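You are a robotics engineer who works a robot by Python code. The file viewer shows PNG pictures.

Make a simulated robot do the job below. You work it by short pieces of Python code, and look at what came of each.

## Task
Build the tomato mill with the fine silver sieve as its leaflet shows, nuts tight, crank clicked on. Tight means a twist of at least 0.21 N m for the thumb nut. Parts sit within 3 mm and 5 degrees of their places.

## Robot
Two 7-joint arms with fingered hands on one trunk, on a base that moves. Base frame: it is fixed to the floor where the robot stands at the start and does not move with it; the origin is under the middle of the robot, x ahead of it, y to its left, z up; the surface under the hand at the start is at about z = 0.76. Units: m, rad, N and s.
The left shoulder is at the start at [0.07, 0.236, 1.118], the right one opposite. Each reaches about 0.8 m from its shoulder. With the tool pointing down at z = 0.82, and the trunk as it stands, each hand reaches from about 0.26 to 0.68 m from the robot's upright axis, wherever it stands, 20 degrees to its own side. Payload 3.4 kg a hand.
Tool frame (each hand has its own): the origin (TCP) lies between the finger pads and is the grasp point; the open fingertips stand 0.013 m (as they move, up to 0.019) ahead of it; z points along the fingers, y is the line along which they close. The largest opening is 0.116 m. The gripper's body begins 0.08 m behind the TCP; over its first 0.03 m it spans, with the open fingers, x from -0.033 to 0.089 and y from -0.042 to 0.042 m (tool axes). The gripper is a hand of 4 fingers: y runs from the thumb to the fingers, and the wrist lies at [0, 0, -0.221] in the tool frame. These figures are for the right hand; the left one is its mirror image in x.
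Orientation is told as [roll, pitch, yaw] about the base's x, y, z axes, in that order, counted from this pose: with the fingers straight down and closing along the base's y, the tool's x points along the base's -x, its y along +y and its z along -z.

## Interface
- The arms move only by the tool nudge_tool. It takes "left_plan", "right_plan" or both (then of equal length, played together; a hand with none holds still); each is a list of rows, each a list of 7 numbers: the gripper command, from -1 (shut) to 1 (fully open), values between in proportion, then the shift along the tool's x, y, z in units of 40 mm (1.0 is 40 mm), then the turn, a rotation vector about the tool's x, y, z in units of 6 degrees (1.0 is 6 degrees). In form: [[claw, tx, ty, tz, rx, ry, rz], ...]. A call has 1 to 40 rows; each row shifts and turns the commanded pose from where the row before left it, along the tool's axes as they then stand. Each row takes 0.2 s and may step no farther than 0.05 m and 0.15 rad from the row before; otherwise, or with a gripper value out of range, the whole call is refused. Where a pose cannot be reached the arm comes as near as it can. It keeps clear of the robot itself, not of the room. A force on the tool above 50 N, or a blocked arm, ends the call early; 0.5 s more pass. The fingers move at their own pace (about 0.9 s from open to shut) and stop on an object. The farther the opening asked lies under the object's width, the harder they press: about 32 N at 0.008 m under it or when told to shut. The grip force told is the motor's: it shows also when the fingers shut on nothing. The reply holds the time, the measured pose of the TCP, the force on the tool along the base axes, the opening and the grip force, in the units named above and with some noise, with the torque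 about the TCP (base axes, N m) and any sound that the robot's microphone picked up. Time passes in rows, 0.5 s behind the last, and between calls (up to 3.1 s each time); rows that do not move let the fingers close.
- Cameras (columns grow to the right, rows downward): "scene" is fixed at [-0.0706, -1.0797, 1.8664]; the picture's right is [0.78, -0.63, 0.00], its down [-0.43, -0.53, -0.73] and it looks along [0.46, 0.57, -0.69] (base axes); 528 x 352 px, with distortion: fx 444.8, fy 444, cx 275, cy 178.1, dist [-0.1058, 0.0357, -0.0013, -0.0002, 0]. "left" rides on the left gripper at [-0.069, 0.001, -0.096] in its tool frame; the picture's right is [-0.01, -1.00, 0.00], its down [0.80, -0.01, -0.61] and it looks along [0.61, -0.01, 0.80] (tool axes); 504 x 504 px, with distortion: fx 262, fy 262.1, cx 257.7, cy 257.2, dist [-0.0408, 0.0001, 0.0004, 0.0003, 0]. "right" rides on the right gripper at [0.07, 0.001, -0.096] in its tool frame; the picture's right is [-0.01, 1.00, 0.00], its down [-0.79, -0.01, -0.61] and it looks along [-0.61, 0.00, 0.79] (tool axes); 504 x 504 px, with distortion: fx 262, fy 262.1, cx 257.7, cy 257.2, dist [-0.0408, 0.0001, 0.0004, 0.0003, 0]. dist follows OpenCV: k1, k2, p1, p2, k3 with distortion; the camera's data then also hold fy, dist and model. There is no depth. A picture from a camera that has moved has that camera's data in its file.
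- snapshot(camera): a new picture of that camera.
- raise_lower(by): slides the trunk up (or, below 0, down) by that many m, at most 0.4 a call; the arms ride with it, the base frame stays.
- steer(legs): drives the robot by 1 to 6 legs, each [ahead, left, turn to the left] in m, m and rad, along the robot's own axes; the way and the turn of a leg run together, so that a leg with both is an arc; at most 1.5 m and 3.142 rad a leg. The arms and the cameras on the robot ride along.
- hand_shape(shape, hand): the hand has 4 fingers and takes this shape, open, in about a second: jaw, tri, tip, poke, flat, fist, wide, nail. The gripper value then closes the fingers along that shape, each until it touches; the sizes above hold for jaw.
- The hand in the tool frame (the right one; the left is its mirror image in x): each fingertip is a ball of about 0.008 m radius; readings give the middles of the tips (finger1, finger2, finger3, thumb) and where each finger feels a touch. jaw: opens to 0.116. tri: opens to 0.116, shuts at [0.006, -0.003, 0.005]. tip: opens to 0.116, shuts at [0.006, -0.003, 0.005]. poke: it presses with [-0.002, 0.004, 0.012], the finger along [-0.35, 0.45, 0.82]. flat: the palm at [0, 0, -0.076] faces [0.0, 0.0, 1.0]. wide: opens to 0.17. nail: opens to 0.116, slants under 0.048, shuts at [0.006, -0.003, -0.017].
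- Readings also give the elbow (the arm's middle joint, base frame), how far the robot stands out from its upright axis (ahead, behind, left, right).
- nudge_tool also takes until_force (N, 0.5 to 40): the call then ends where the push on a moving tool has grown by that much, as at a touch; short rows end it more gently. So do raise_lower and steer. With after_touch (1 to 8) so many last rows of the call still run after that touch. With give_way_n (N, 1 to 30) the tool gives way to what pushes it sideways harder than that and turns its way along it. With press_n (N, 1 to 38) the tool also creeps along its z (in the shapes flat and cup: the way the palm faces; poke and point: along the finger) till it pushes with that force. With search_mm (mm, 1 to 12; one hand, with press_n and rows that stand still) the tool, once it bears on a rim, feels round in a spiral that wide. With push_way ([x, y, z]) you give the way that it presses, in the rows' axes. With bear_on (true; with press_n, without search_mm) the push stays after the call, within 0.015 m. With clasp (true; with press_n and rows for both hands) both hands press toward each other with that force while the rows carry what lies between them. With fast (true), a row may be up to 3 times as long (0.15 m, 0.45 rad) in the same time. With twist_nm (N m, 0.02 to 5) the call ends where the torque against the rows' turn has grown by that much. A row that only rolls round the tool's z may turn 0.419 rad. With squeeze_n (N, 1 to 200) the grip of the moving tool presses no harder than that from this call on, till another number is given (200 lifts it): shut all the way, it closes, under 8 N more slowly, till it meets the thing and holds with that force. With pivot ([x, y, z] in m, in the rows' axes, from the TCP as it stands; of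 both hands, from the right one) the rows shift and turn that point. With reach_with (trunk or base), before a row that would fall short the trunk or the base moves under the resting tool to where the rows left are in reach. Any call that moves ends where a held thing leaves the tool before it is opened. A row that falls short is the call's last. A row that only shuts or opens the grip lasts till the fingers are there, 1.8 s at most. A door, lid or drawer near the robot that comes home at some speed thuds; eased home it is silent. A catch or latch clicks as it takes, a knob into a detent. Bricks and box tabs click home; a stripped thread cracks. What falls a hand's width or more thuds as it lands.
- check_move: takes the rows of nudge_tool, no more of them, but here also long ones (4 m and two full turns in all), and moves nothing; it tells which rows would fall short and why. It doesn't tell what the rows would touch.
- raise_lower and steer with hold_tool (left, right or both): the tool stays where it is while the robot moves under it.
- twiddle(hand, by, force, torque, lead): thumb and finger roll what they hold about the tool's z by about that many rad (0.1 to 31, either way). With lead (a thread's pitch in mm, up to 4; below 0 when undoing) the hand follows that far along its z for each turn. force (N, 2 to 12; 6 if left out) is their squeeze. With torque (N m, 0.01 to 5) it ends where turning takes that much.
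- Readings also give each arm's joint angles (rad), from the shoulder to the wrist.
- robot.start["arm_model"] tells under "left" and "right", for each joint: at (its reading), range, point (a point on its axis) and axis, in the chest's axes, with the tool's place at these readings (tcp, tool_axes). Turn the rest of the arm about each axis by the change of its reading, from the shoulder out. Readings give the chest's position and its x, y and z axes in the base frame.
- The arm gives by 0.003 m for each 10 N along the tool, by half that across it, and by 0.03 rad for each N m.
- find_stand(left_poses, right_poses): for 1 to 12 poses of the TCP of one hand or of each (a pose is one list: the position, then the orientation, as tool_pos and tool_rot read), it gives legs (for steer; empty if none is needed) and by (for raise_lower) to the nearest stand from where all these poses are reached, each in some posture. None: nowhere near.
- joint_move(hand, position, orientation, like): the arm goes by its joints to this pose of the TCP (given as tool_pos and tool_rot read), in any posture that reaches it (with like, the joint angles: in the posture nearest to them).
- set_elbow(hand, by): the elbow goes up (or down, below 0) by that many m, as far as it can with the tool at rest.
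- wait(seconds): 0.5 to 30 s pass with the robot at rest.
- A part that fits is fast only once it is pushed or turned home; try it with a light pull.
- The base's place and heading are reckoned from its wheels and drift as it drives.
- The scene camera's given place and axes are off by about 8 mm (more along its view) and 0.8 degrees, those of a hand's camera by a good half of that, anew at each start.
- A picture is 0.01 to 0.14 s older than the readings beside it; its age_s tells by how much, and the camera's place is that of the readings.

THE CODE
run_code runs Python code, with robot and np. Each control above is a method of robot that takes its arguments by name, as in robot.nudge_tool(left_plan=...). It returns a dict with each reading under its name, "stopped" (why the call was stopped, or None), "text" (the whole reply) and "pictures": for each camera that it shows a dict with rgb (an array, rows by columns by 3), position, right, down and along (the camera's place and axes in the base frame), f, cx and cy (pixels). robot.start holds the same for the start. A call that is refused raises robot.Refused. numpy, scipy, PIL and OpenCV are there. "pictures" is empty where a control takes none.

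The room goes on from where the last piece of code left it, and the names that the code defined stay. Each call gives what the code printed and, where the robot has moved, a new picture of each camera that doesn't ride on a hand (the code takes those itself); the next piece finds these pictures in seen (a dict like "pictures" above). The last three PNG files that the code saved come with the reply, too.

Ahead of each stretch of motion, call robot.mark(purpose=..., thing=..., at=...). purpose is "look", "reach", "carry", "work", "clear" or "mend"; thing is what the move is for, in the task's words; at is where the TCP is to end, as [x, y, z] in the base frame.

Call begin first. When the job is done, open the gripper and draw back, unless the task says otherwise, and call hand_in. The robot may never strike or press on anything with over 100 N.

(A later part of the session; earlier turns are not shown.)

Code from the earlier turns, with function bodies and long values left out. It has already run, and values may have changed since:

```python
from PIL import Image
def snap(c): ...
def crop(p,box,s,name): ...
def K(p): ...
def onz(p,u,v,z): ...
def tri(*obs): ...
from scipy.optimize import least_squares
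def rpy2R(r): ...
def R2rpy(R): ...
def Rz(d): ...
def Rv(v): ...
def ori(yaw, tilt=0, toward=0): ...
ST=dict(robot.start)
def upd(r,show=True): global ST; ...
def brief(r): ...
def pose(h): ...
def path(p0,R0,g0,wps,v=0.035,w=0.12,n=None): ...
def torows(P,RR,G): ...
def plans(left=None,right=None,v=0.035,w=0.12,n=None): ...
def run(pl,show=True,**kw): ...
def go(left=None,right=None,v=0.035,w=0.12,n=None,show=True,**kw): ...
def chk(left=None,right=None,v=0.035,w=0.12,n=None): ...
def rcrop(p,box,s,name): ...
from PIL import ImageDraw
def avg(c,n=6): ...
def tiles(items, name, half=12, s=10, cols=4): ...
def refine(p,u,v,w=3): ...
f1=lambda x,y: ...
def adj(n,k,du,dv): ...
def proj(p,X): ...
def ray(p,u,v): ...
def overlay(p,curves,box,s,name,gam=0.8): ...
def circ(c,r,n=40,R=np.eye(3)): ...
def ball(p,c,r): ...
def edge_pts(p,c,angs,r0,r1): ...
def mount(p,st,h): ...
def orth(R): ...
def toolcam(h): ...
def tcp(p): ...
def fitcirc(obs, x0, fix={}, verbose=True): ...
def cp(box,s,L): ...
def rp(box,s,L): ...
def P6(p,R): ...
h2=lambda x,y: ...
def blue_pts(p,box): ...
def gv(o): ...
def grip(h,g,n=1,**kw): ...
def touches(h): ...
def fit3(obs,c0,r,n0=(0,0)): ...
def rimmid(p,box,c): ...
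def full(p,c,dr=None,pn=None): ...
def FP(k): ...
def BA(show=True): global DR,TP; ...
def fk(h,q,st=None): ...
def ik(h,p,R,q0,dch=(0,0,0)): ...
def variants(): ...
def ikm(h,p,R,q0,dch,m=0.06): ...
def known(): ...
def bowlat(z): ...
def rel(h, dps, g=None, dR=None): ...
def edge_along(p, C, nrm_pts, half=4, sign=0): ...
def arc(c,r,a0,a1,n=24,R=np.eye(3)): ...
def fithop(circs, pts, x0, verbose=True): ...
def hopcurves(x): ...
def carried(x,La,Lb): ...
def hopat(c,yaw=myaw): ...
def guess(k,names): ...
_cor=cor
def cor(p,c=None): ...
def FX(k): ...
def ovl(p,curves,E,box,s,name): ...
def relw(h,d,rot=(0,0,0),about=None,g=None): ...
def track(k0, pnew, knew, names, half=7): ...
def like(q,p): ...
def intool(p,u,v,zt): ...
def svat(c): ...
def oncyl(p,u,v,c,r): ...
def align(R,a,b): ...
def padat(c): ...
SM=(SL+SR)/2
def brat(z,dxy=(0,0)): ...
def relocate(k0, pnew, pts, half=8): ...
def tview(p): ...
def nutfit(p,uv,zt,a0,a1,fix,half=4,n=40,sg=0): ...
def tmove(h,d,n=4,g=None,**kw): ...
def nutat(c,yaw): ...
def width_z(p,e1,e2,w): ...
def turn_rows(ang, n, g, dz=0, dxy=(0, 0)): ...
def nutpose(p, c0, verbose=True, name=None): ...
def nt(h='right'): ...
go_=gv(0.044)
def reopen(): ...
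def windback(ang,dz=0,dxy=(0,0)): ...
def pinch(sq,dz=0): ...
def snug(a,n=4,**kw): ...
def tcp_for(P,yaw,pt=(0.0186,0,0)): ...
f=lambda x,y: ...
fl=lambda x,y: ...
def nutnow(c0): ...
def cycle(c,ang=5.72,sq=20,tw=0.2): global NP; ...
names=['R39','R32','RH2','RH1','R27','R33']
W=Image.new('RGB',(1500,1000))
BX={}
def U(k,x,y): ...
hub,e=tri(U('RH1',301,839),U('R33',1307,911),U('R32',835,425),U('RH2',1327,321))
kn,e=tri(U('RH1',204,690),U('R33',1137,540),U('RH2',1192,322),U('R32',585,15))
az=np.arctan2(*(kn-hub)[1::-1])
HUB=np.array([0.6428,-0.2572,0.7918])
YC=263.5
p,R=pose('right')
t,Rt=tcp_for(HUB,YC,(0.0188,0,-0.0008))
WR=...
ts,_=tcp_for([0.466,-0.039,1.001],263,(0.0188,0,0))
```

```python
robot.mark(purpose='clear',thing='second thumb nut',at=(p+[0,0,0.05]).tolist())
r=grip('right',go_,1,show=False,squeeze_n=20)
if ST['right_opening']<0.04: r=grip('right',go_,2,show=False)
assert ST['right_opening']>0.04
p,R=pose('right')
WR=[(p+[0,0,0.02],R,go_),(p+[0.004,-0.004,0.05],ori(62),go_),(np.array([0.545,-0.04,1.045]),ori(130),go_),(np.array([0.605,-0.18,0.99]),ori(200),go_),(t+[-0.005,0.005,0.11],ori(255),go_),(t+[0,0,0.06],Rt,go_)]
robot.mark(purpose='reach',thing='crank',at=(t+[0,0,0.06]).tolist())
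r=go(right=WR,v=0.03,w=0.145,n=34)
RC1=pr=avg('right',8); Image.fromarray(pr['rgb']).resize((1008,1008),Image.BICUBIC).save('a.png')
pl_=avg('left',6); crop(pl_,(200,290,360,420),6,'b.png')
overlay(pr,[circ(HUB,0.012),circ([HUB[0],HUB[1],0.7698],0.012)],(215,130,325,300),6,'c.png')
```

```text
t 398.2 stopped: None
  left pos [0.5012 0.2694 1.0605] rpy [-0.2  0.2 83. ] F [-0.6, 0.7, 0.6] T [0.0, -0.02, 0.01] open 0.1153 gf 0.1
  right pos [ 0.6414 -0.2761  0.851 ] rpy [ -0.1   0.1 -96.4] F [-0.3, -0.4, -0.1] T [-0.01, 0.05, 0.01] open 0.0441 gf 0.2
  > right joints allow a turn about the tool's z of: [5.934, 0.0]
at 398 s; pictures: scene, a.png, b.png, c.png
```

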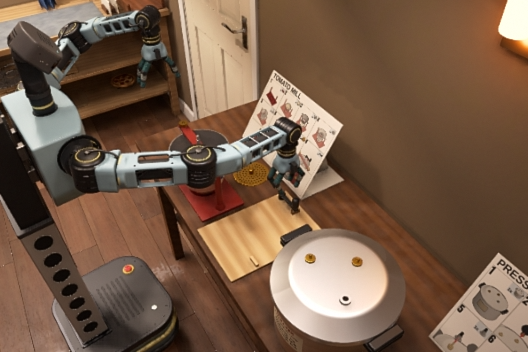

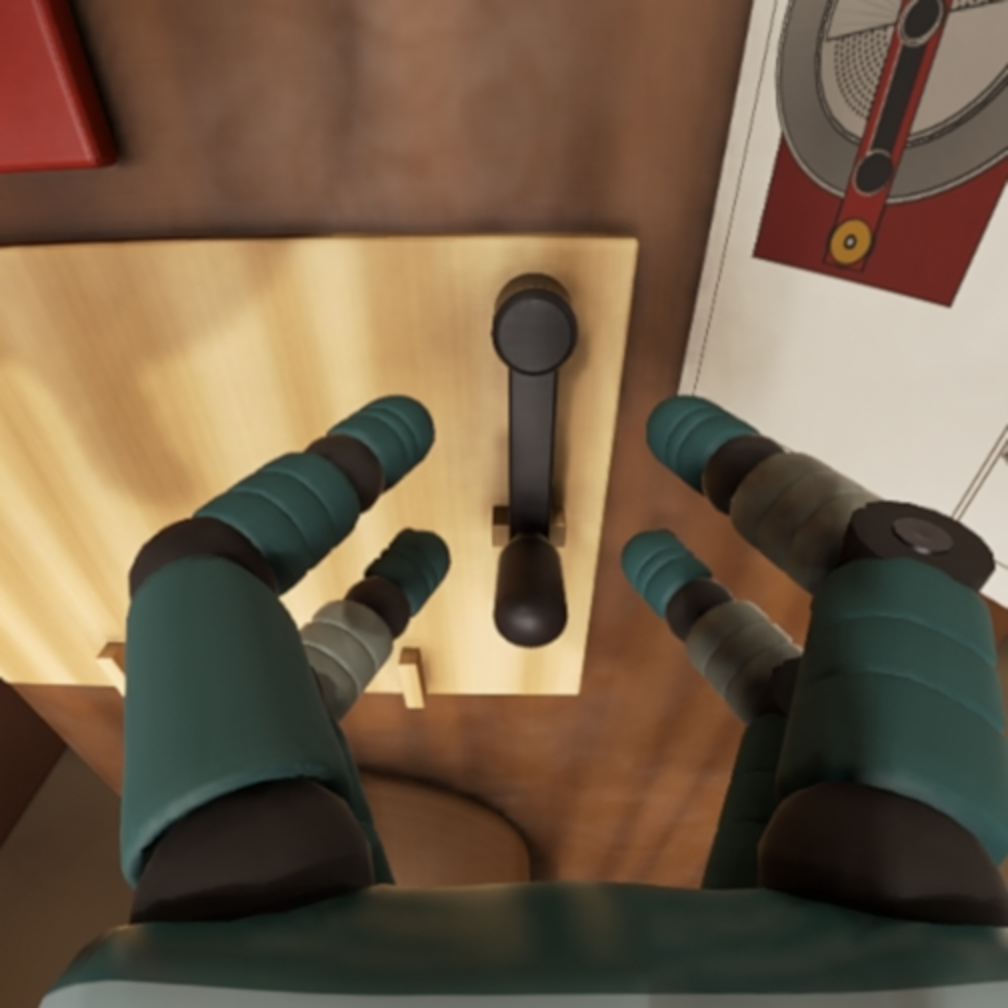

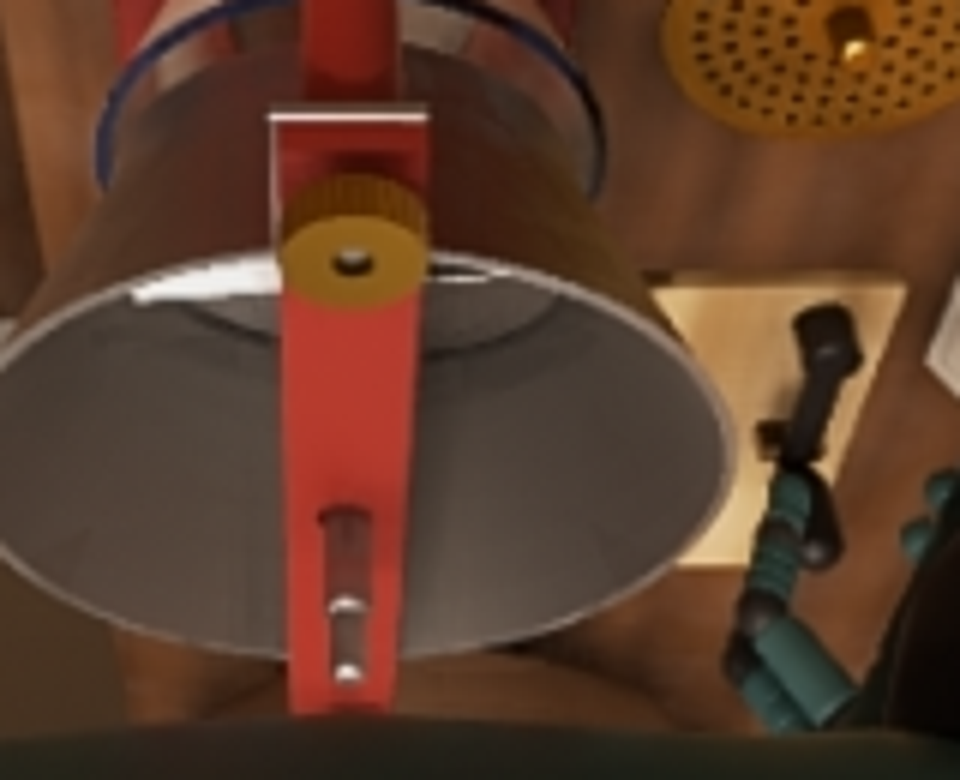

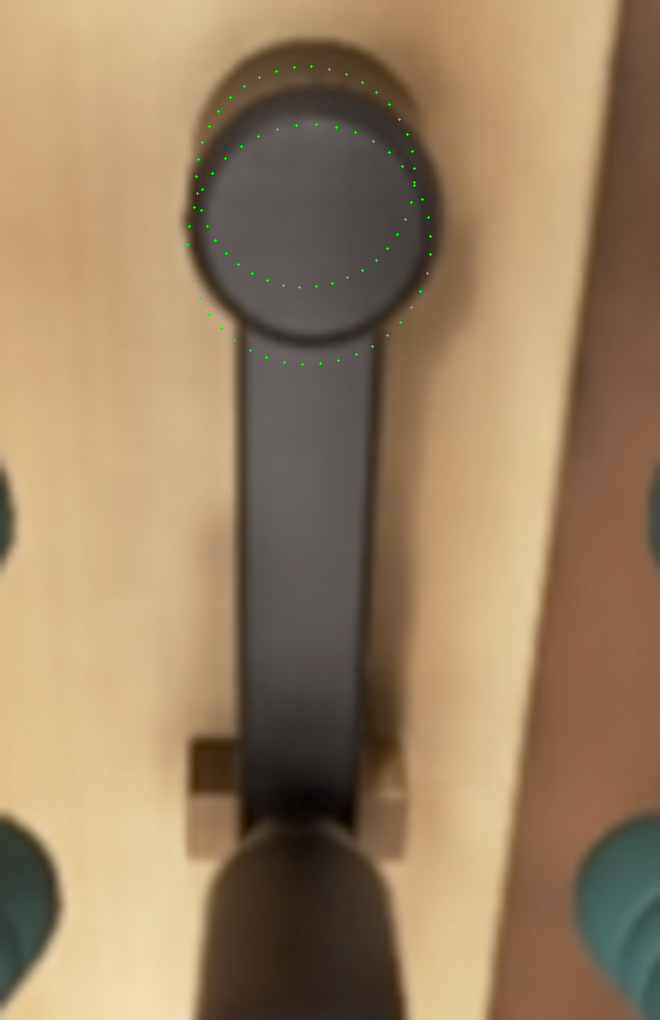

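```python
q=cor(RC1); f=lambda x,y:(215+x/6-.5,130+y/6-.5)
hub,e=tri((q,*f(312,226)),U('RH1',301,839),U('R33',1307,911),U('RH2',1327,321)); print('hub top',hub,np.round(e,4))
for z in (0.790,0.792,0.794):
    X=onz(q,*f(312,226),z); print(z,X,'dia',np.linalg.norm(onz(q,*f(186,215),z)-onz(q,*f(441,215),z)).round(4), 'far edge',onz(q,*f(310,346),z))
Fo=onz(q,*f(312,39),0.7698); print('foot near edge',Fo,'-> centre',Fo-0.012*np.array([np.cos(np.radians(83.5)),np.sin(np.radians(83.5)),0]))
B=onz(q,*f(192,738),0.7698); print('rest foot',B)
for z in (0.778,0.780,0.782,0.784): print(z,onz(q,*f(190,793),z)-B)
tp,TR=tcp(RC1); print('tcp',tp)
for xy in ((243,340),(379,340),(240,720),(358,720)): print(intool(RC1,*f(*xy),tp[2]-0.790))
```

```text
hub top [ 0.6433 -0.2557  0.7906] [0.0004 0.0012 0.0009 0.0016]
0.79 [ 0.6433 -0.2555  0.79  ] dia 0.0251 far edge [ 0.6418 -0.2679  0.79  ]
0.792 [ 0.6433 -0.2548  0.792 ] dia 0.0248 far edge [ 0.6419 -0.2671  0.792 ]
0.794 [ 0.6433 -0.2541  0.794 ] dia 0.0245 far edge [ 0.6419 -0.2662  0.794 ]
foot near edge [ 0.645  -0.2426  0.7698] -> centre [ 0.6436 -0.2545  0.7698]
rest foot [ 0.6195 -0.3312  0.7698]
0.778 [-0.0004 -0.0032  0.0082]
0.78 [-0.0001 -0.0017  0.0102]
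0.782 [ 0.0002 -0.0001  0.0122]
0.784 [0.0005 0.0015 0.0142]
tcp [ 0.6409 -0.2766  0.8512]
[ 0.0096 -0.0068  0.0612]
[0.0096 0.0072 0.0612]
[-0.0388 -0.0076  0.0612]
[-0.0388  0.0067  0.0612]
at 398 s; pictures: none, as the robot has not moved
```

```python
p,R=pose('right'); HUB=np.array([0.6434,-0.2547,0.792])
t,Rt=tcp_for(HUB,262.9,(0.0188,0,-0.0014))
t=t+(p-tp)*0.5
robot.mark(purpose='reach',thing='crank',at=t.tolist())
W_=[(t+[0,0,0.03],Rt,go_),(t,Rt,go_)]
r=chk(right=W_,v=0.012)
if 'every row' in r['text']: r=go(right=W_,v=0.012)
print(touches('right'))
RC2=pr=avg('right',8); crop(pr,(180,150,360,400),4,'a.png')
def hubfit(p,c0,r=0.012,a0=-140,a1=140,name=None):
    q=tview(p); x=np.array([c0[0],-c0[1],-c0[2],r])
    for i in range(3):
        E=edge_along(q,arc(x[:3],x[3],a0,a1,40),arc(x[:3],x[3]+.001,a0,a1,40),4,0); x=fitcirc([(q,E)],x,{3:r},verbose=False)
    if name: ovl(q,[circ(x[:3],r)],E,(220,165,320,265),9,name)
    return np.array([x[0],-x[1],-x[2]])
qv=tview(pr); ovl(qv,[circ([0.0188,0,0.0014],0.012),circ([0.0188,0,-0.0208],0.012)],[],(220,165,320,265),9,'c.png')
```

```text
8 rows: every row is in reach
right fingertips at the last pose, as now bent (base frame): [[0.675, -0.258, 0.785], [0.669, -0.296, 0.785], [0.61, -0.288, 0.784], [0.614, -0.252, 0.784]]
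t 400.2 stopped: None
  left pos [0.5012 0.2694 1.0605] rpy [-0.2  0.2 83. ] F [0.1, 0.5, -0.5] T [0.01, -0.03, 0.02] open 0.1153 gf 0.0
  right pos [ 0.6419 -0.2744  0.7889] rpy [  0.2  -0.3 -97.1] F [-0.4, -0.1, 0.0] T [-0.02, 0.04, 0.02] open 0.0441 gf 0.1
  > right joints allow a turn about the tool's z of: [5.934, 0.0]
['right_fingertips: [[0.0191, 0.0307, 0.0052], [-0.0188, 0.03, 0.0055], [-0.0188, -0.0292, 0.0049], [0.0185, -0.0303, 0.0052]]']
at 400 s; pictures: scene, a.png, c.png
```

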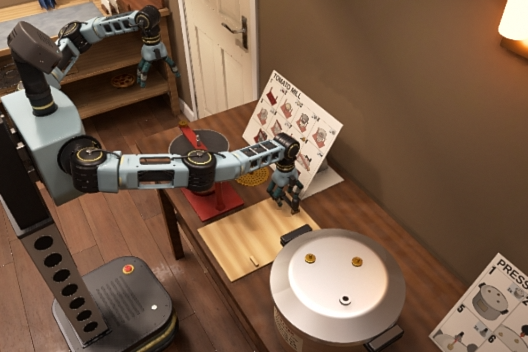

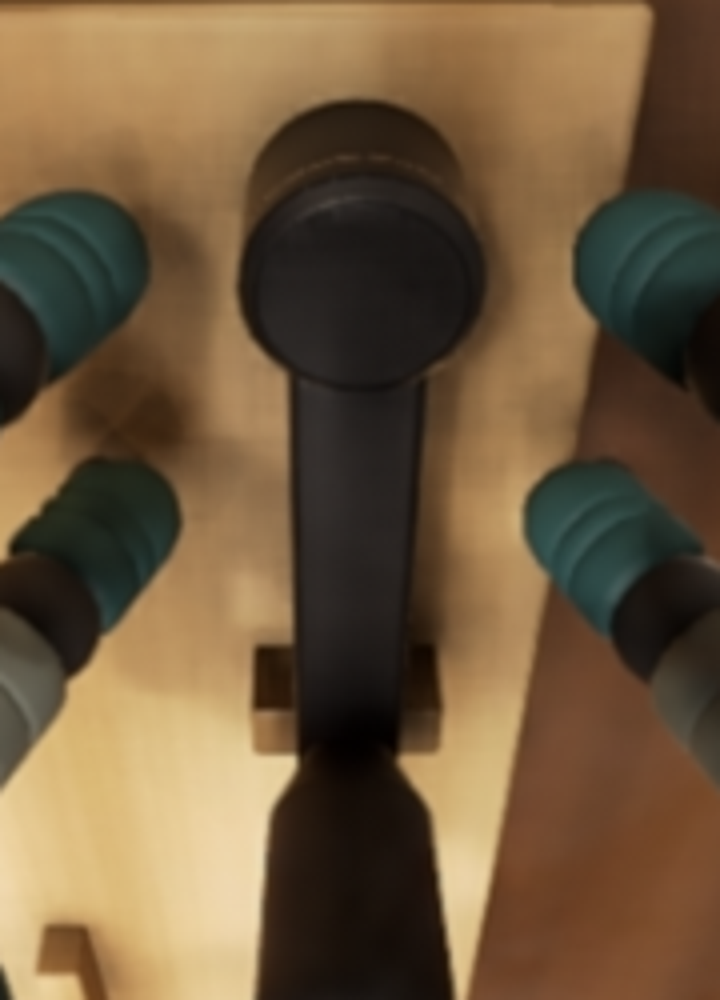

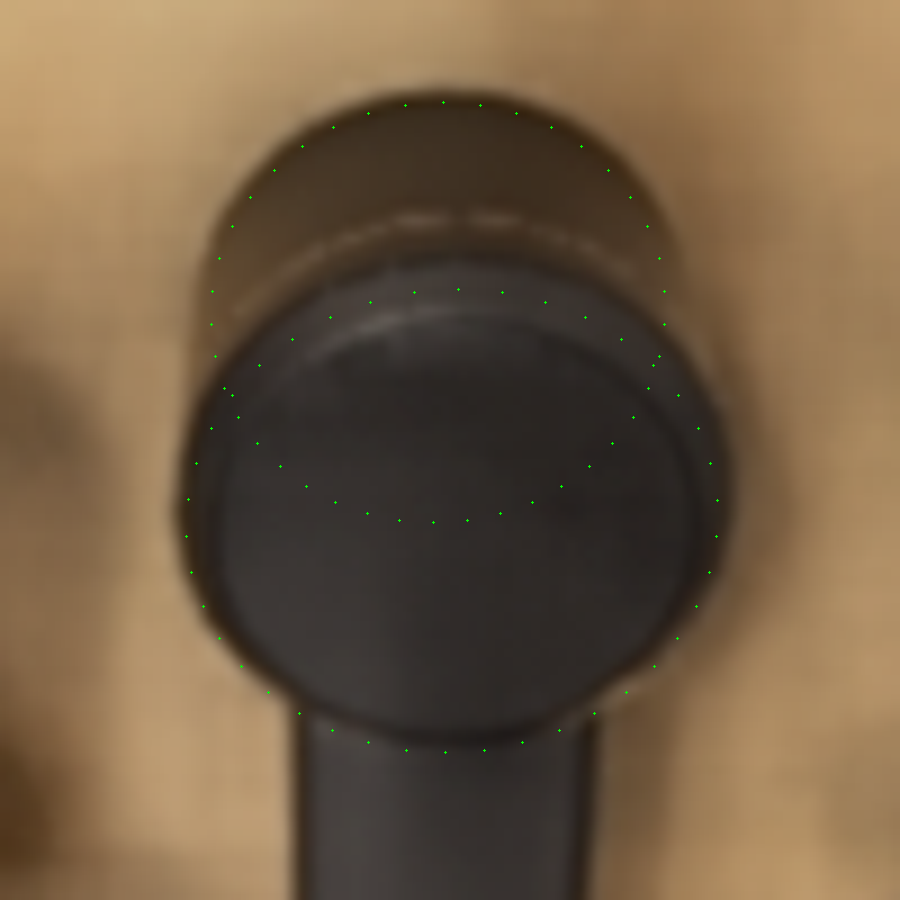

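```python
pinch(32); print(ST['right_contact_force'],ST['right_opening'])
RC3=pr=avg('right',8); crop(pr,(180,150,360,400),4,'a.png')
qv=tview(pr); ovl(qv,[circ([0.0188,0,0.0014],0.0125),circ([0.0188,0,-0.0208],0.0125)],[],(220,165,320,265),9,'c.png')
```

```text
gf 22.3 ['right_fingertips: [[0.0195, 0.0186, 0.0039], [-0.0186, 0.0144, 0.0041], [-0.0191, -0.0116, 0.0041], [0.0187, -0.0157, 0.0037]]', 'right_touch: [[0.0172, 0.0136, 0.0044], [-0.0179, 0.0083, 0.0036], [-0.019, -0.0067, 0.0038], [0.0174, -0.0115, 0.0037]]']
[-0.5, 0.4, 0.3] 0.0181
at 403 s; pictures: scene, a.png, c.png
```

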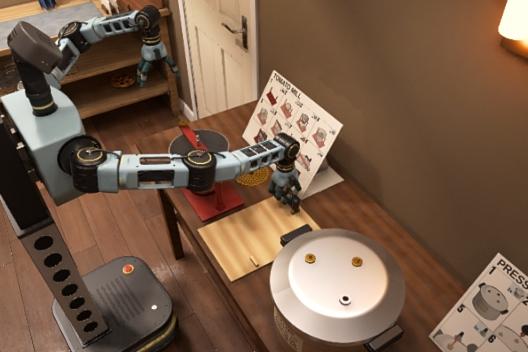

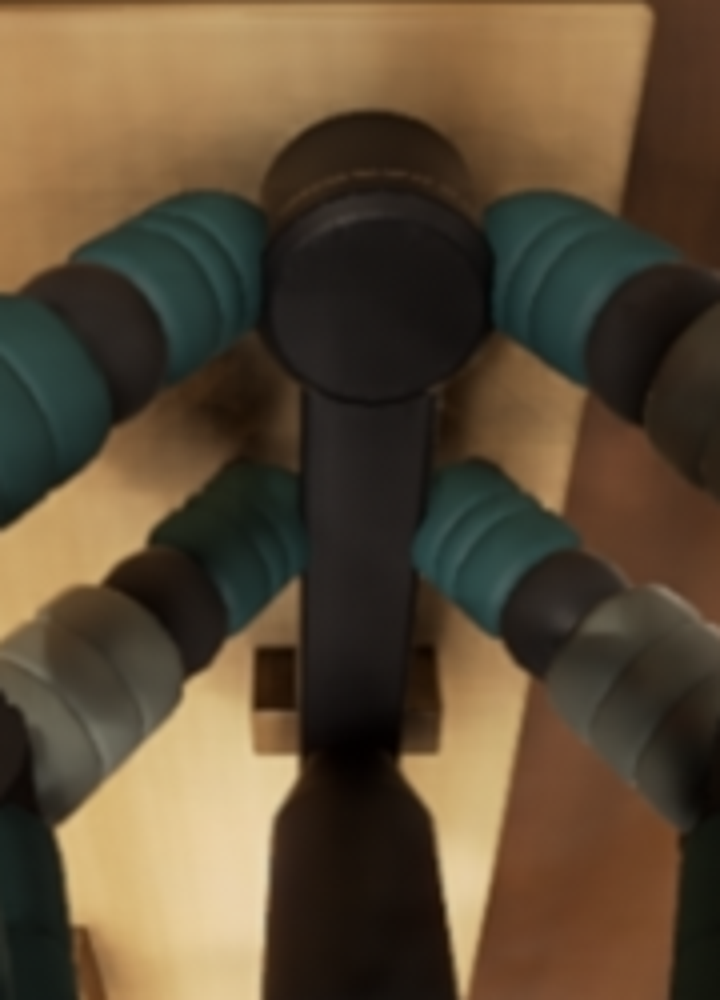

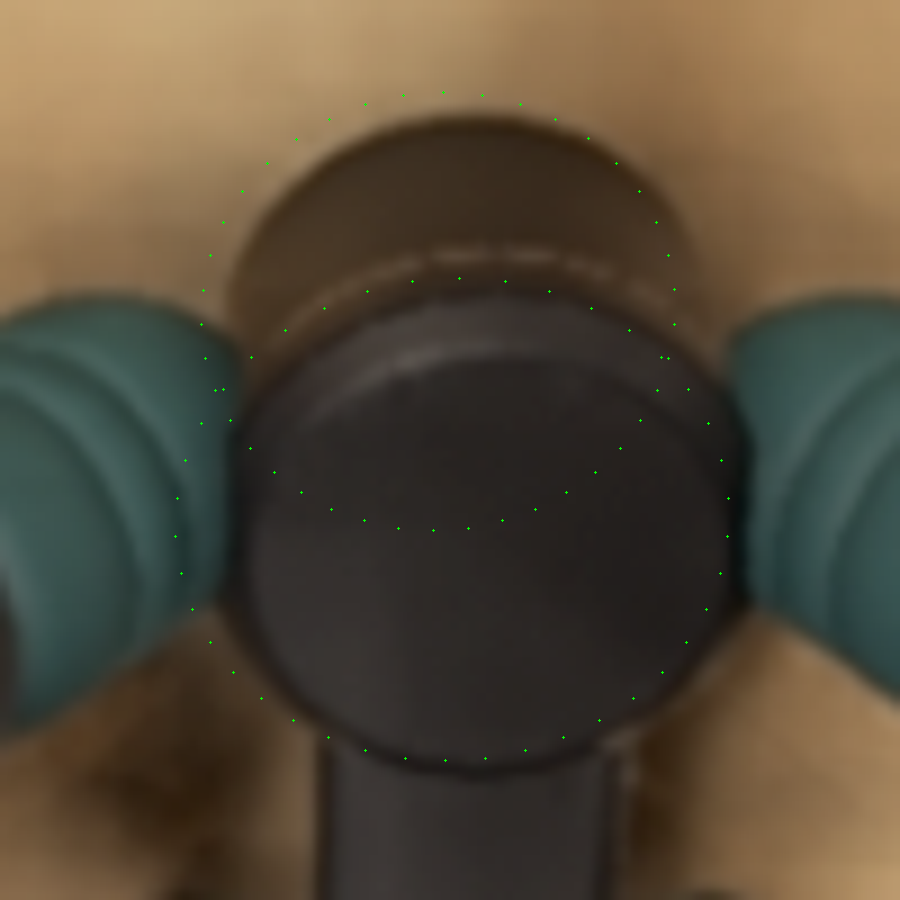

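```python
HP=np.array([0.0173,0.0015,0.021])
p,R=pose('right'); print(SM)
Rt=ori(262.0); t=np.array([SM[0],SM[1],0.9965+0.05])-Rt@HP
robot.mark(purpose='carry',thing='crank',at=t.tolist())
W_=[(p+[0,0,0.03],R,-1),(p+[-0.008,0.004,0.11],R,-1),(np.array([0.585,-0.215,1.01]),Rt,-1),(np.array([0.51,-0.115,1.07]),Rt,-1),(t,Rt,-1)]
r=chk(right=W_,v=0.028)
if 'every row' in r['text']: r=go(right=W_,v=0.028)
print(touches('right'))
RC4=pr=avg('right',8); crop(pr,(200,100,340,400),3.5,'a.png'); crop(pr,(225,110,315,260),7,'c.png')
pl_=avg('left',6); crop(pl_,(200,290,320,420),7,'b.png')
```

```text
[ 0.4658 -0.0394  0.9677]
21 rows: every row is in reach
right fingertips at the last pose, as now bent (base frame): [[0.483, -0.04, 1.065], [0.473, -0.077, 1.065], [0.447, -0.073, 1.065], [0.449, -0.035, 1.065]]
t 408.7 stopped: None
  left pos [0.5013 0.2698 1.0604] rpy [-0.2  0.2 83. ] F [0.8, -0.2, -0.4] T [0.0, 0.02, 0.04] open 0.1153 gf 0.0
  right pos [ 0.4637 -0.0559  1.0679] rpy [ -0.3   0.2 -98.1] F [-0.2, 0.7, -0.9] T [0.0, -0.01, 0.03] open 0.0181 gf 22.4
  > right joints allow a turn about the tool's z of: [5.236, -1.047]
['right_fingertips: [[0.0194, 0.018, 0.0041], [-0.0186, 0.0144, 0.0041], [-0.0191, -0.0116, 0.0041], [0.0185, -0.0153, 0.0043]]', 'right_touch: [[0.0174, 0.014, 0.003], [-0.0195, 0.0095, 0.0038], [-0.0193, -0.0074, 0.0042], [0.0167, -0.0116, 0.0036]]']
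at 409 s; pictures: scene, a.png, c.png, b.png
```

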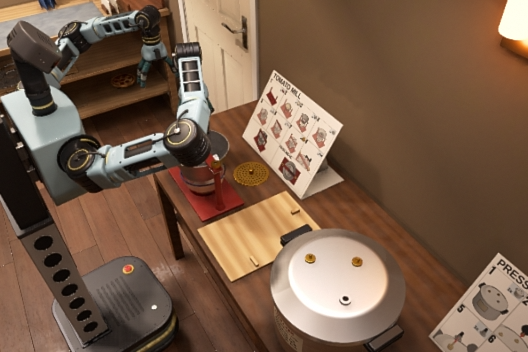

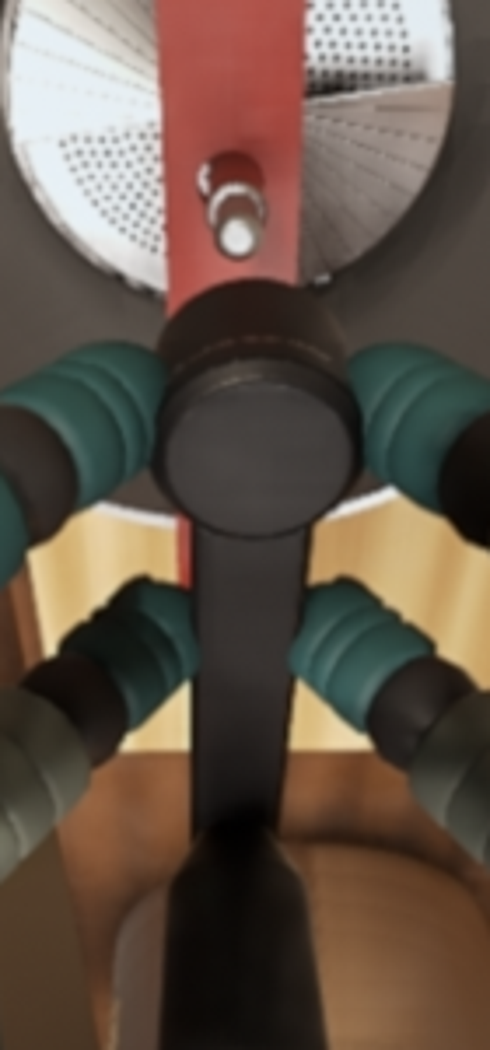

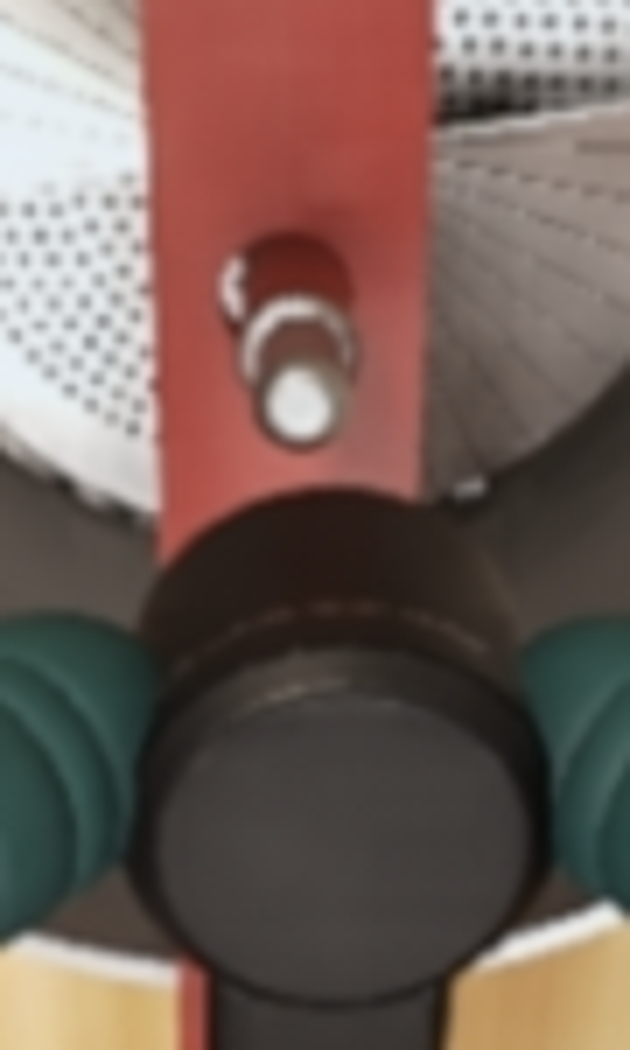

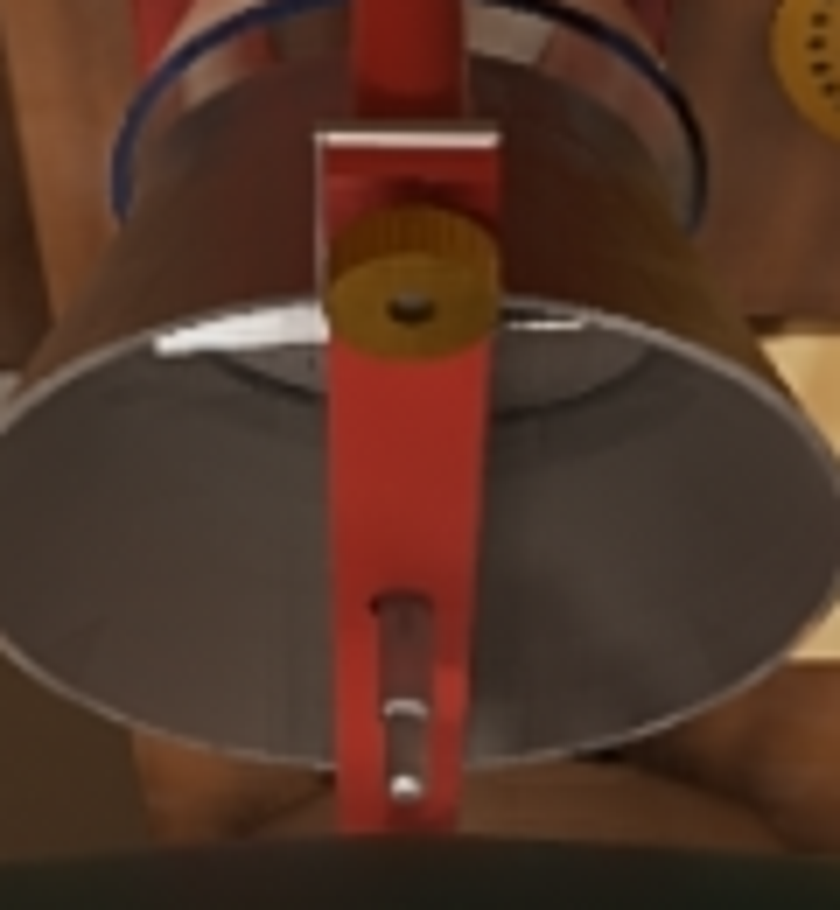

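```python
def foot(p,c0,zt=0.0205):
    q=tview(p); x=np.array([c0[0],-c0[1],-zt,0.0125])
    for i in range(3):
        E=edge_along(q,arc(x[:3],x[3],-62,62,30),arc(x[:3],x[3]+.001,-62,62,30),3,0); x=fitcirc([(q,E)],x,{2:-zt,3:0.0126},verbose=False)
    return np.array([x[0],-x[1],-x[2]]),E
def htop(p,c0,zt=-0.0015):
    q=tview(p); x=np.array([c0[0],-c0[1],-zt,0.0115])
    for i in range(3):
        E=edge_along(q,arc(x[:3],x[3],120,240,20),arc(x[:3],x[3]+.001,120,240,20),3,0); x=fitcirc([(q,E)],x,{2:-zt},verbose=False)
    return np.array([x[0],-x[1],-x[2],x[3]]),E
for P_ in (RC2,RC3,RC4):
    fc,E=foot(P_,HP if P_ is not RC2 else [0.019,0]); print('foot',fc)
f=lambda x,y:(225+x/7-.5,110+y/7-.5)
zb=width_z(RC4,[f(139,10),f(160,540)],f(428,250),0.0305); print('bridge zt',zb,'from tcp',tcp(RC4)[0][2]-0.9555)
for zt in (0.069,0.071,0.073): print('shaft top',intool(RC4,*f(300,405),zt),'shoulder',intool(RC4,*f(299,352),zt+0.0175),'hole',intool(RC4,*f(286,290),zt+0.041))
A=intool(RC4,*f(139,10),.112);B=intool(RC4,*f(160,540),.112);C=intool(RC4,*f(434,10),.112);D=intool(RC4,*f(419,490),.112)
print('bridge dir',np.degrees(np.arctan2(*(A-B)[1::-1])),np.degrees(np.arctan2(*(C-D)[1::-1])))
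g=lambda x,y:(200+x/3.5-.5,100+y/3.5-.5)
A=intool(RC4,*g(190,530),0.001);B=intool(RC4,*g(190,830),0.001);C=intool(RC4,*g(312,530),0.001);D=intool(RC4,*g(279,830),0.001)
print('arm dir',np.degrees(np.arctan2(*(A-B)[1::-1])),np.degrees(np.arctan2(*(C-D)[1::-1])),(A+C)/2,(B+D)/2)
W=Image.new('RGB',(1120,1200))
for i,P_ in enumerate((RC3,RC4)): W.paste(Image.fromarray((255*(P_['rgb']/255.)**0.6).astype(np.uint8)).crop((200,160,340,460)).resize((560,1200),Image.BICUBIC),(560*i,0))
W.save('a.png')
```

```text
foot [0.0191 0.0001 0.0205]
foot [0.0179 0.0016 0.0205]
foot [0.0169 0.0012 0.0205]
bridge zt 0.0895 from tcp 0.11283317455342723
shaft top [0.0187 0.0008 0.069 ] shoulder [0.0181 0.0012 0.0865] hole [0.0176 0.0004 0.11  ]
shaft top [0.018  0.0009 0.071 ] shoulder [0.0175 0.0013 0.0885] hole [0.017  0.0005 0.112 ]
shaft top [0.0174 0.001  0.073 ] shoulder [0.0169 0.0013 0.0905] hole [0.0165 0.0005 0.114 ]
bridge dir -0.7165205644150068 -1.4698907548430893
arm dir 0.6849066122876885 1.1052593080189297 [0.0035 0.0011 0.001 ] [-0.0598  0.0002  0.001 ]
at 409 s; pictures: a.png
```

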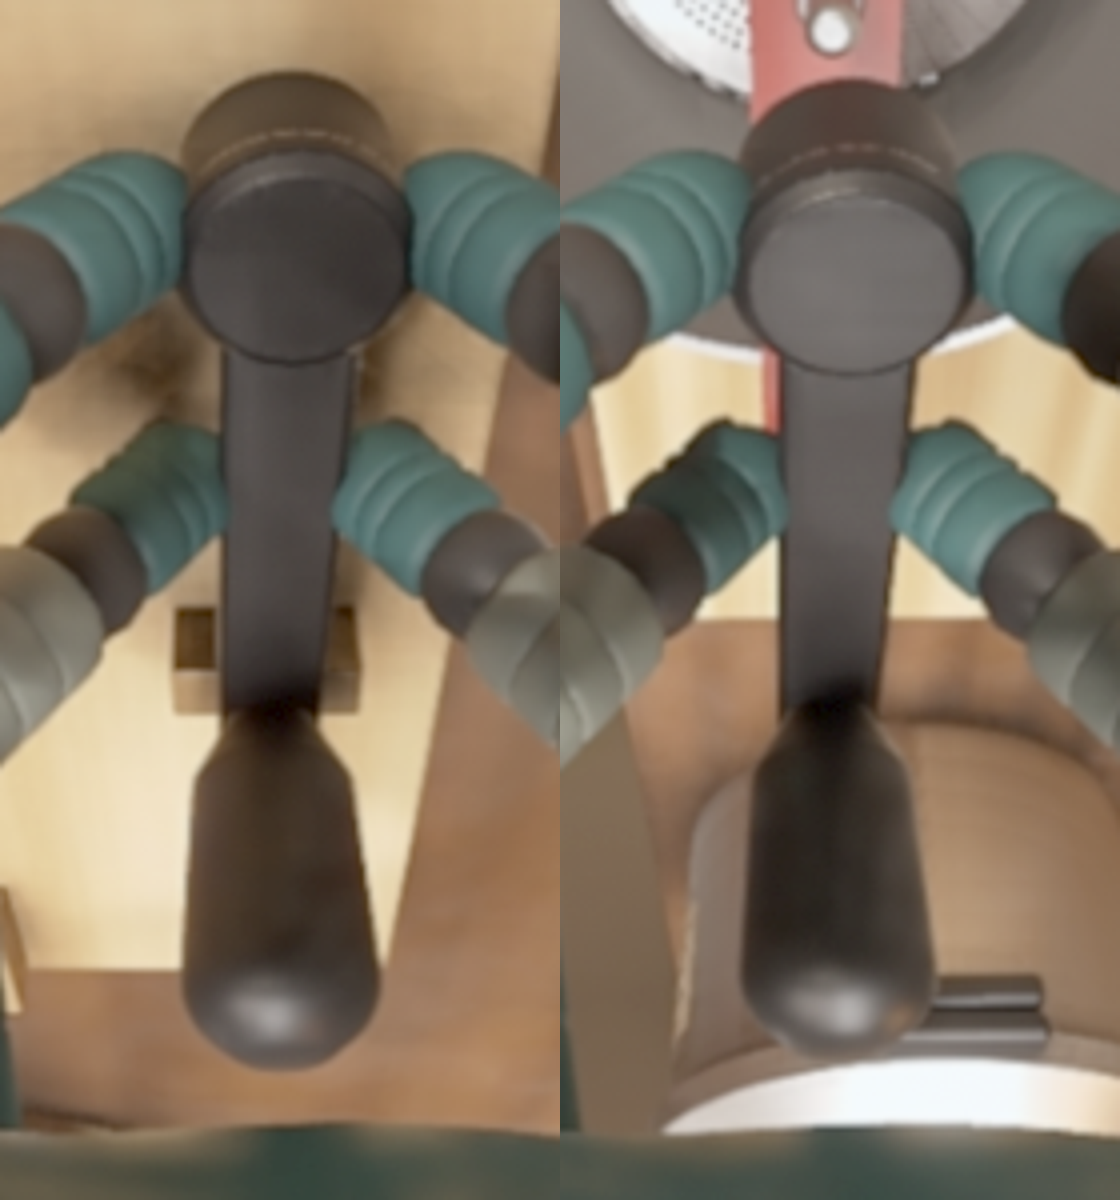

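```python
qt=_cor(toolcam('right'))
Pm=np.array([[0.0305,0.0016,0.0205],[0.0065,0.0016,-0.0015],[-0.0656,0.0005,-0.0474],[-0.055,0.0005,-0.002]])
dv=np.array([2.0,2.75,-2.75,-1.0]); c0=np.array([0.0179,0,0.004])
def res(x):
    Q=(Pm-c0)@Rv([0,x[2],0]).T+c0+[x[0],0,x[1]]
    return proj(qt,Q)[:,1]-proj(qt,Pm)[:,1]-dv
s=least_squares(res,[0,0,0],x_scale=[.001,.001,.02]); print(s.x,np.degrees(s.x[2]),s.fun)
FOOT=Rv([0,s.x[2],0])@(np.array([0.0179,0,0.0205])-c0)+c0+[s.x[0],0.0012,s.x[1]]; print('foot',FOOT); droop=s.x[2]
```

```text
[-0.0011 -0.0007  0.0325] 1.861607487596812 [ 0.0754 -0.0342  0.1036 -0.1747]
foot [0.0173 0.0012 0.0198]
at 409 s; pictures: none, as the robot has not moved
```

```python
p,R=pose('right')
axis_t=Rv([0,droop,0])@np.array([0,0,1.])
SH=p+R@np.array([0.0178,0.0009,0.0718]); print('shaft',SH)
Rn=ori(263.9)@Rv([0,-droop,0]); print('hub axis',Rn@axis_t)
t=SH+[0,0,0.008]-Rn@FOOT
robot.mark(purpose='carry',thing='crank',at=(t-[0,0,0.025]).tolist())
r=go(right=[(t,Rn,-1)],v=0.009)
RC5=pr=avg('right',8); crop(pr,(225,110,315,260),7,'c.png')
pl_=avg('left',8); crop(pl_,(225,355,295,420),13,'b.png')
print(foot(pr,FOOT,FOOT[2])[0],touches('right'))
```

```text
shaft [ 0.4668 -0.0381  0.9962]
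hub axis [ 0.  0. -1.]
t 410.6 stopped: None
  left pos [0.5012 0.2698 1.0604] rpy [-0.2  0.2 83. ] F [-0.6, -0.1, -0.4] T [0.01, 0.01, 0.0] open 0.1153 gf 0.0
  right pos [ 0.4618 -0.0549  1.0255] rpy [  0.3  -1.5 -96.1] F [0.0, -0.1, -2.1] T [0.04, 0.0, 0.01] open 0.0181 gf 22.1
  > right joints allow a turn about the tool's z of: [5.061, -1.047]
[0.0173 0.0014 0.0198] ['right_fingertips: [[0.0194, 0.018, 0.0041], [-0.0186, 0.0144, 0.0041], [-0.0191, -0.0116, 0.0041], [0.0185, -0.0153, 0.0043]]', 'right_touch: [[0.0174, 0.014, 0.0027], [-0.0191, 0.0092, 0.0041], [-0.019, -0.0074, 0.0037], [0.0168, -0.0116, 0.0032]]']
at 411 s; pictures: scene, c.png, b.png
```

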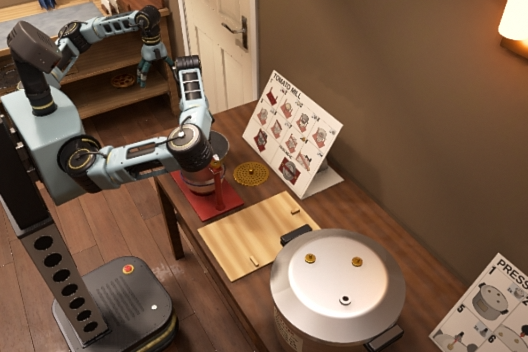

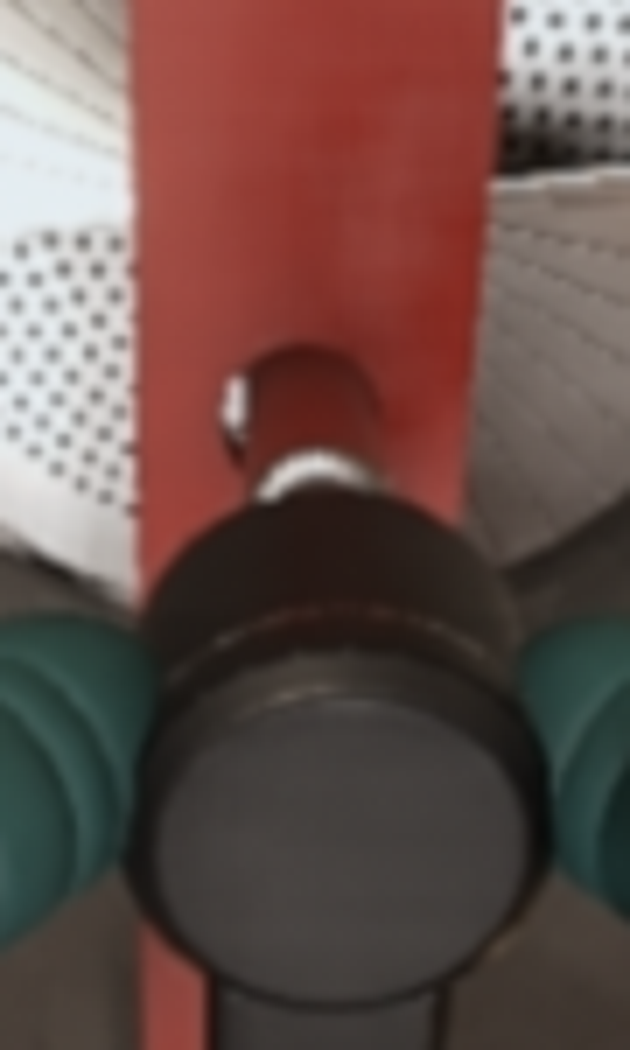

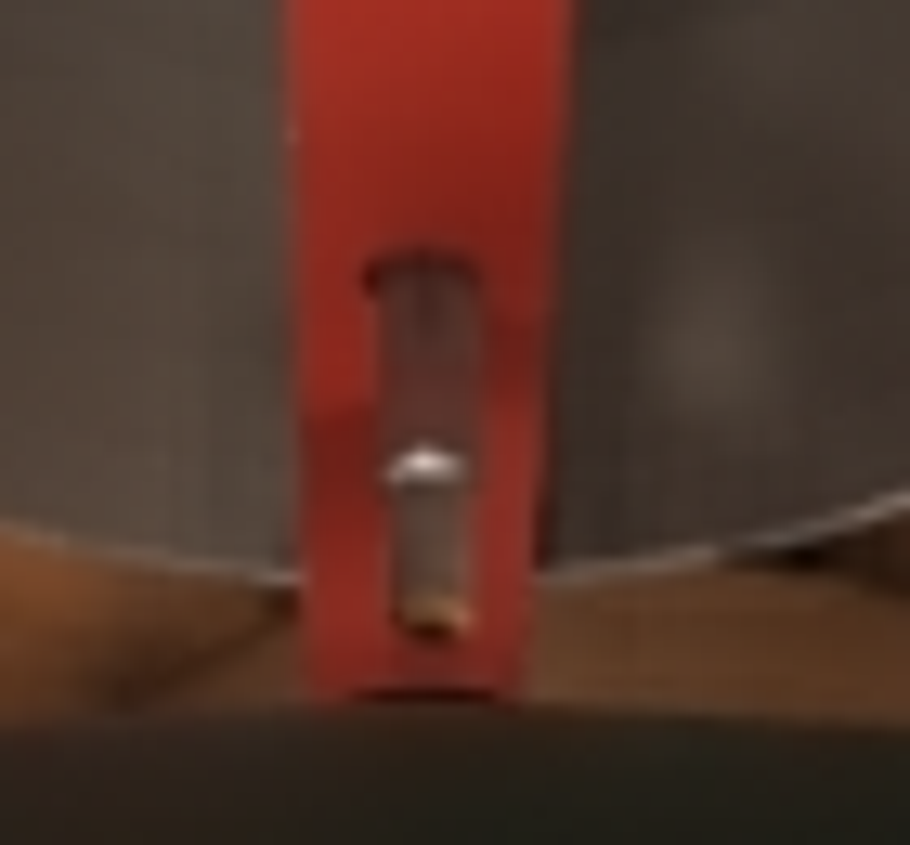

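```python
f=lambda x,y:(225+x/7-.5,110+y/7-.5)
e4=intool(RC4,*f(299,296),0.0893); print('edge minus centre before',e4-np.array([0.0173,0.0013,0.0893]))
for zt in (0.045,0.047,0.049):
    e5=intool(RC5,*f(318,452),zt); print(zt,'shoulder centre',e5-(e4-np.array([0.0173,0.0013,0.0893])),'hub axis there',FOOT+[0,0.0002,0]+axis_t*(zt-FOOT[2]))
print('shaft at bridge',intool(RC5,*f(312,343),0.0705)-(intool(RC4,*f(293,232),0.1128)-np.array([0.0168,0.001,0.1128])),FOOT+axis_t*(0.0705-FOOT[2]))
```

```text
edge minus centre before [ 0.0053 -0.0001  0.    ]
0.045 shoulder centre [0.0177 0.0016 0.045 ] hub axis there [0.0182 0.0014 0.045 ]
0.047 shoulder centre [0.017  0.0017 0.047 ] hub axis there [0.0182 0.0014 0.047 ]
0.049 shoulder centre [0.0162 0.0018 0.049 ] hub axis there [0.0183 0.0014 0.049 ]
shaft at bridge [0.0176 0.0017 0.0705] [0.019  0.0012 0.0705]
at 411 s; pictures: none, as the robot has not moved
```

```python
p,R=pose('right'); z0=p[2]
sh=R@np.array([-0.0009,0.0002,0]); sh[2]=0
steps=[sh*0.5+[0,0,-0.0015],sh*0.5+[0,0,-0.002]]+[[0,0,-0.0015]]*17
r=run(rel('right',steps),until_force=4)
print('down',z0-pose('right')[0][2],touches('right'),[l for l in r['text'].split('\n') if 'sound' in l.lower() or 'hear' in l or 'click' in l])
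RC6=pr=avg('right',6); crop(pr,(200,130,340,440),3.5,'c.png')
pl_=avg('left',8); crop(pl_,(225,355,295,420),13,'b.png')
```

```text
t 415.1 stopped: stopped in row 19 (right hand): the force on the tool changed by as much as was asked; the commanded pose now lies on the row's line, as far along as the tool got
  left pos [0.5014 0.2696 1.0603] rpy [-0.2  0.2 83. ] F [0.0, 0.2, -0.8] T [0.01, -0.05, 0.0] open 0.1153 gf 0.2
  right pos [ 0.462  -0.0571  1.0009] rpy [  0.3  -1.7 -96. ] F [-0.5, -0.5, 0.2] T [-0.13, 0.06, -0.02] open 0.0181 gf 30.6
  > right joints allow a turn about the tool's z of: [5.236, -1.047]
  > heard: snap
  > stopped in row 19 (right hand): the force on the tool changed by as much as was asked; the commanded pose now lies on the row's line, as far along as the tool got
down 0.024600000000000177 ['right_fingertips: [[0.0186, 0.0172, 0.0042], [-0.0194, 0.013, 0.0038], [-0.0191, -0.0116, 0.0041], [0.0175, -0.0146, 0.004]]', 'right_touch: [[0.0171, 0.0126, 0.0021], [-0.0187, 0.009, 0.0042], [-0.0195, -0.0071, 0.0043], [0.0175, -0.0118, 0.0026]]'] ['heard: snap']
at 415 s; pictures: scene, c.png, b.png
```

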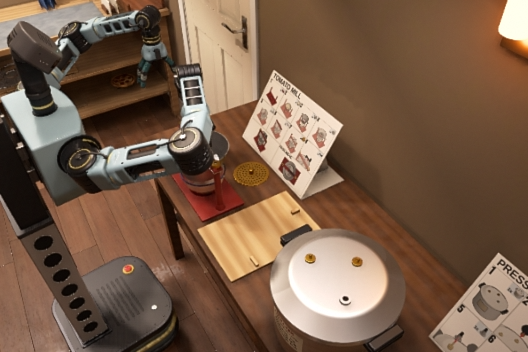

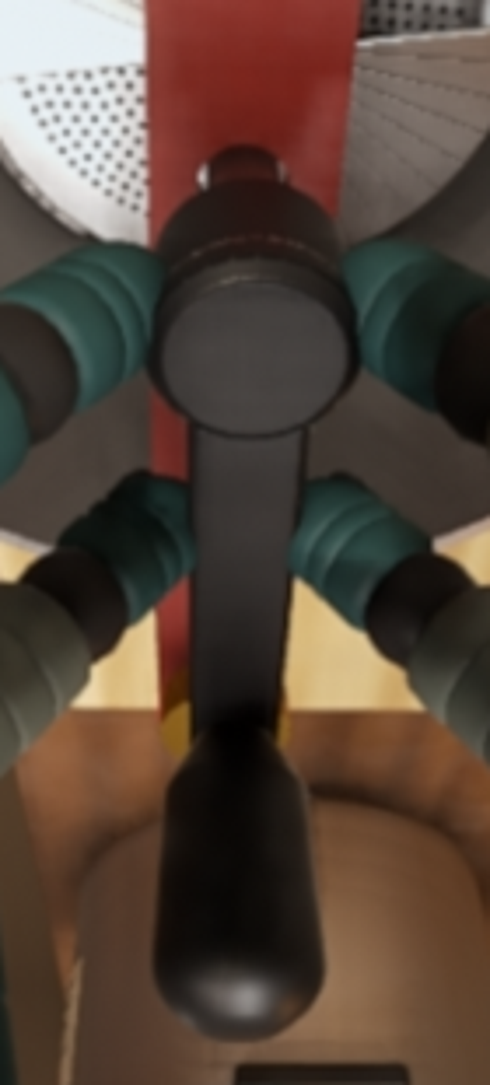

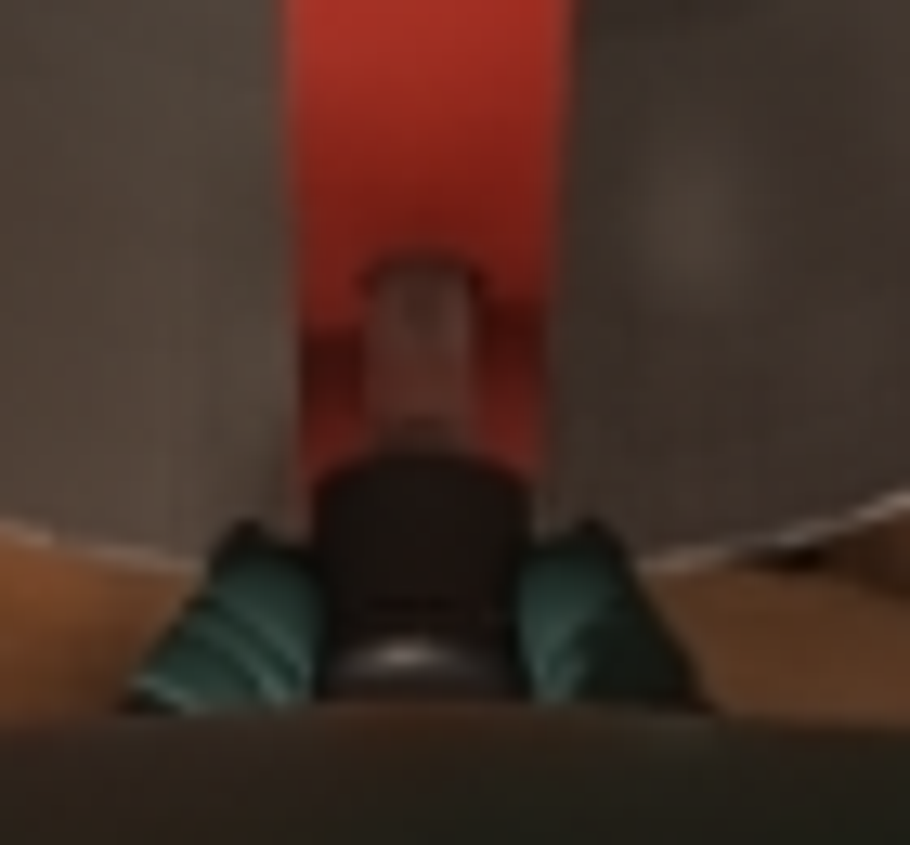

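```python
robot.mark(purpose='work',thing='crank',at=[0.462,-0.057,0.999])
snd=lambda r:[l for l in r['text'].split('\n') if 'heard' in l or 'mean force' in l]
z0=pose('right')[0][2]
r=run(rel('right',[[0,0,-0.0008]]*9),until_force=11); print('down',z0-pose('right')[0][2],snd(r),touches('right'))
PA=avg('left',8); RA=avg('right',6); z1=pose('right')[0][2]
W=Image.new('RGB',(1400,845)); 
for i,P_ in enumerate((pl_,PA)): W.paste(Image.fromarray((255*(P_['rgb']/255.)**0.7).astype(np.uint8)).crop((232,355,285,420)).resize((689,845),Image.BICUBIC),(700*i,0))
W.save('b.png'); crop(RA,(200,130,340,440),3.5,'c.png')
```

```text
t 417.3 stopped: stopped in row 8 (right hand): the force on the tool changed by as much as was asked; the commanded pose now lies on the row's line, as far along as the tool got
  left pos [0.5005 0.2689 1.0611] rpy [-0.2  0.2 83. ] F [0.0, 0.0, -0.6] T [0.03, -0.01, 0.0] open 0.1153 gf 0.1
  right pos [ 0.4622 -0.0566  1.0006] rpy [  0.3  -1.7 -96. ] F [-0.9, 1.8, 2.0] T [-0.08, 0.05, -0.01] open 0.0182 gf 32.1
  > right joints allow a turn about the tool's z of: [5.236, -1.047]
  > stopped in row 8 (right hand): the force on the tool changed by as much as was asked; the commanded pose now lies on the row's line, as far along as the tool got
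down 0.00029999999999996696 [] ['right_fingertips: [[0.0186, 0.0172, 0.0027], [-0.0194, 0.013, 0.0038], [-0.0191, -0.0116, 0.0041], [0.0185, -0.0158, 0.0046]]', 'right_touch: [[0.0169, 0.0133, 0.0031], [-0.0198, 0.0091, 0.0034], [-0.0189, -0.007, 0.0032], [0.0174, -0.0112, 0.0034]]']
at 417 s; pictures: scene, b.png, c.png
```

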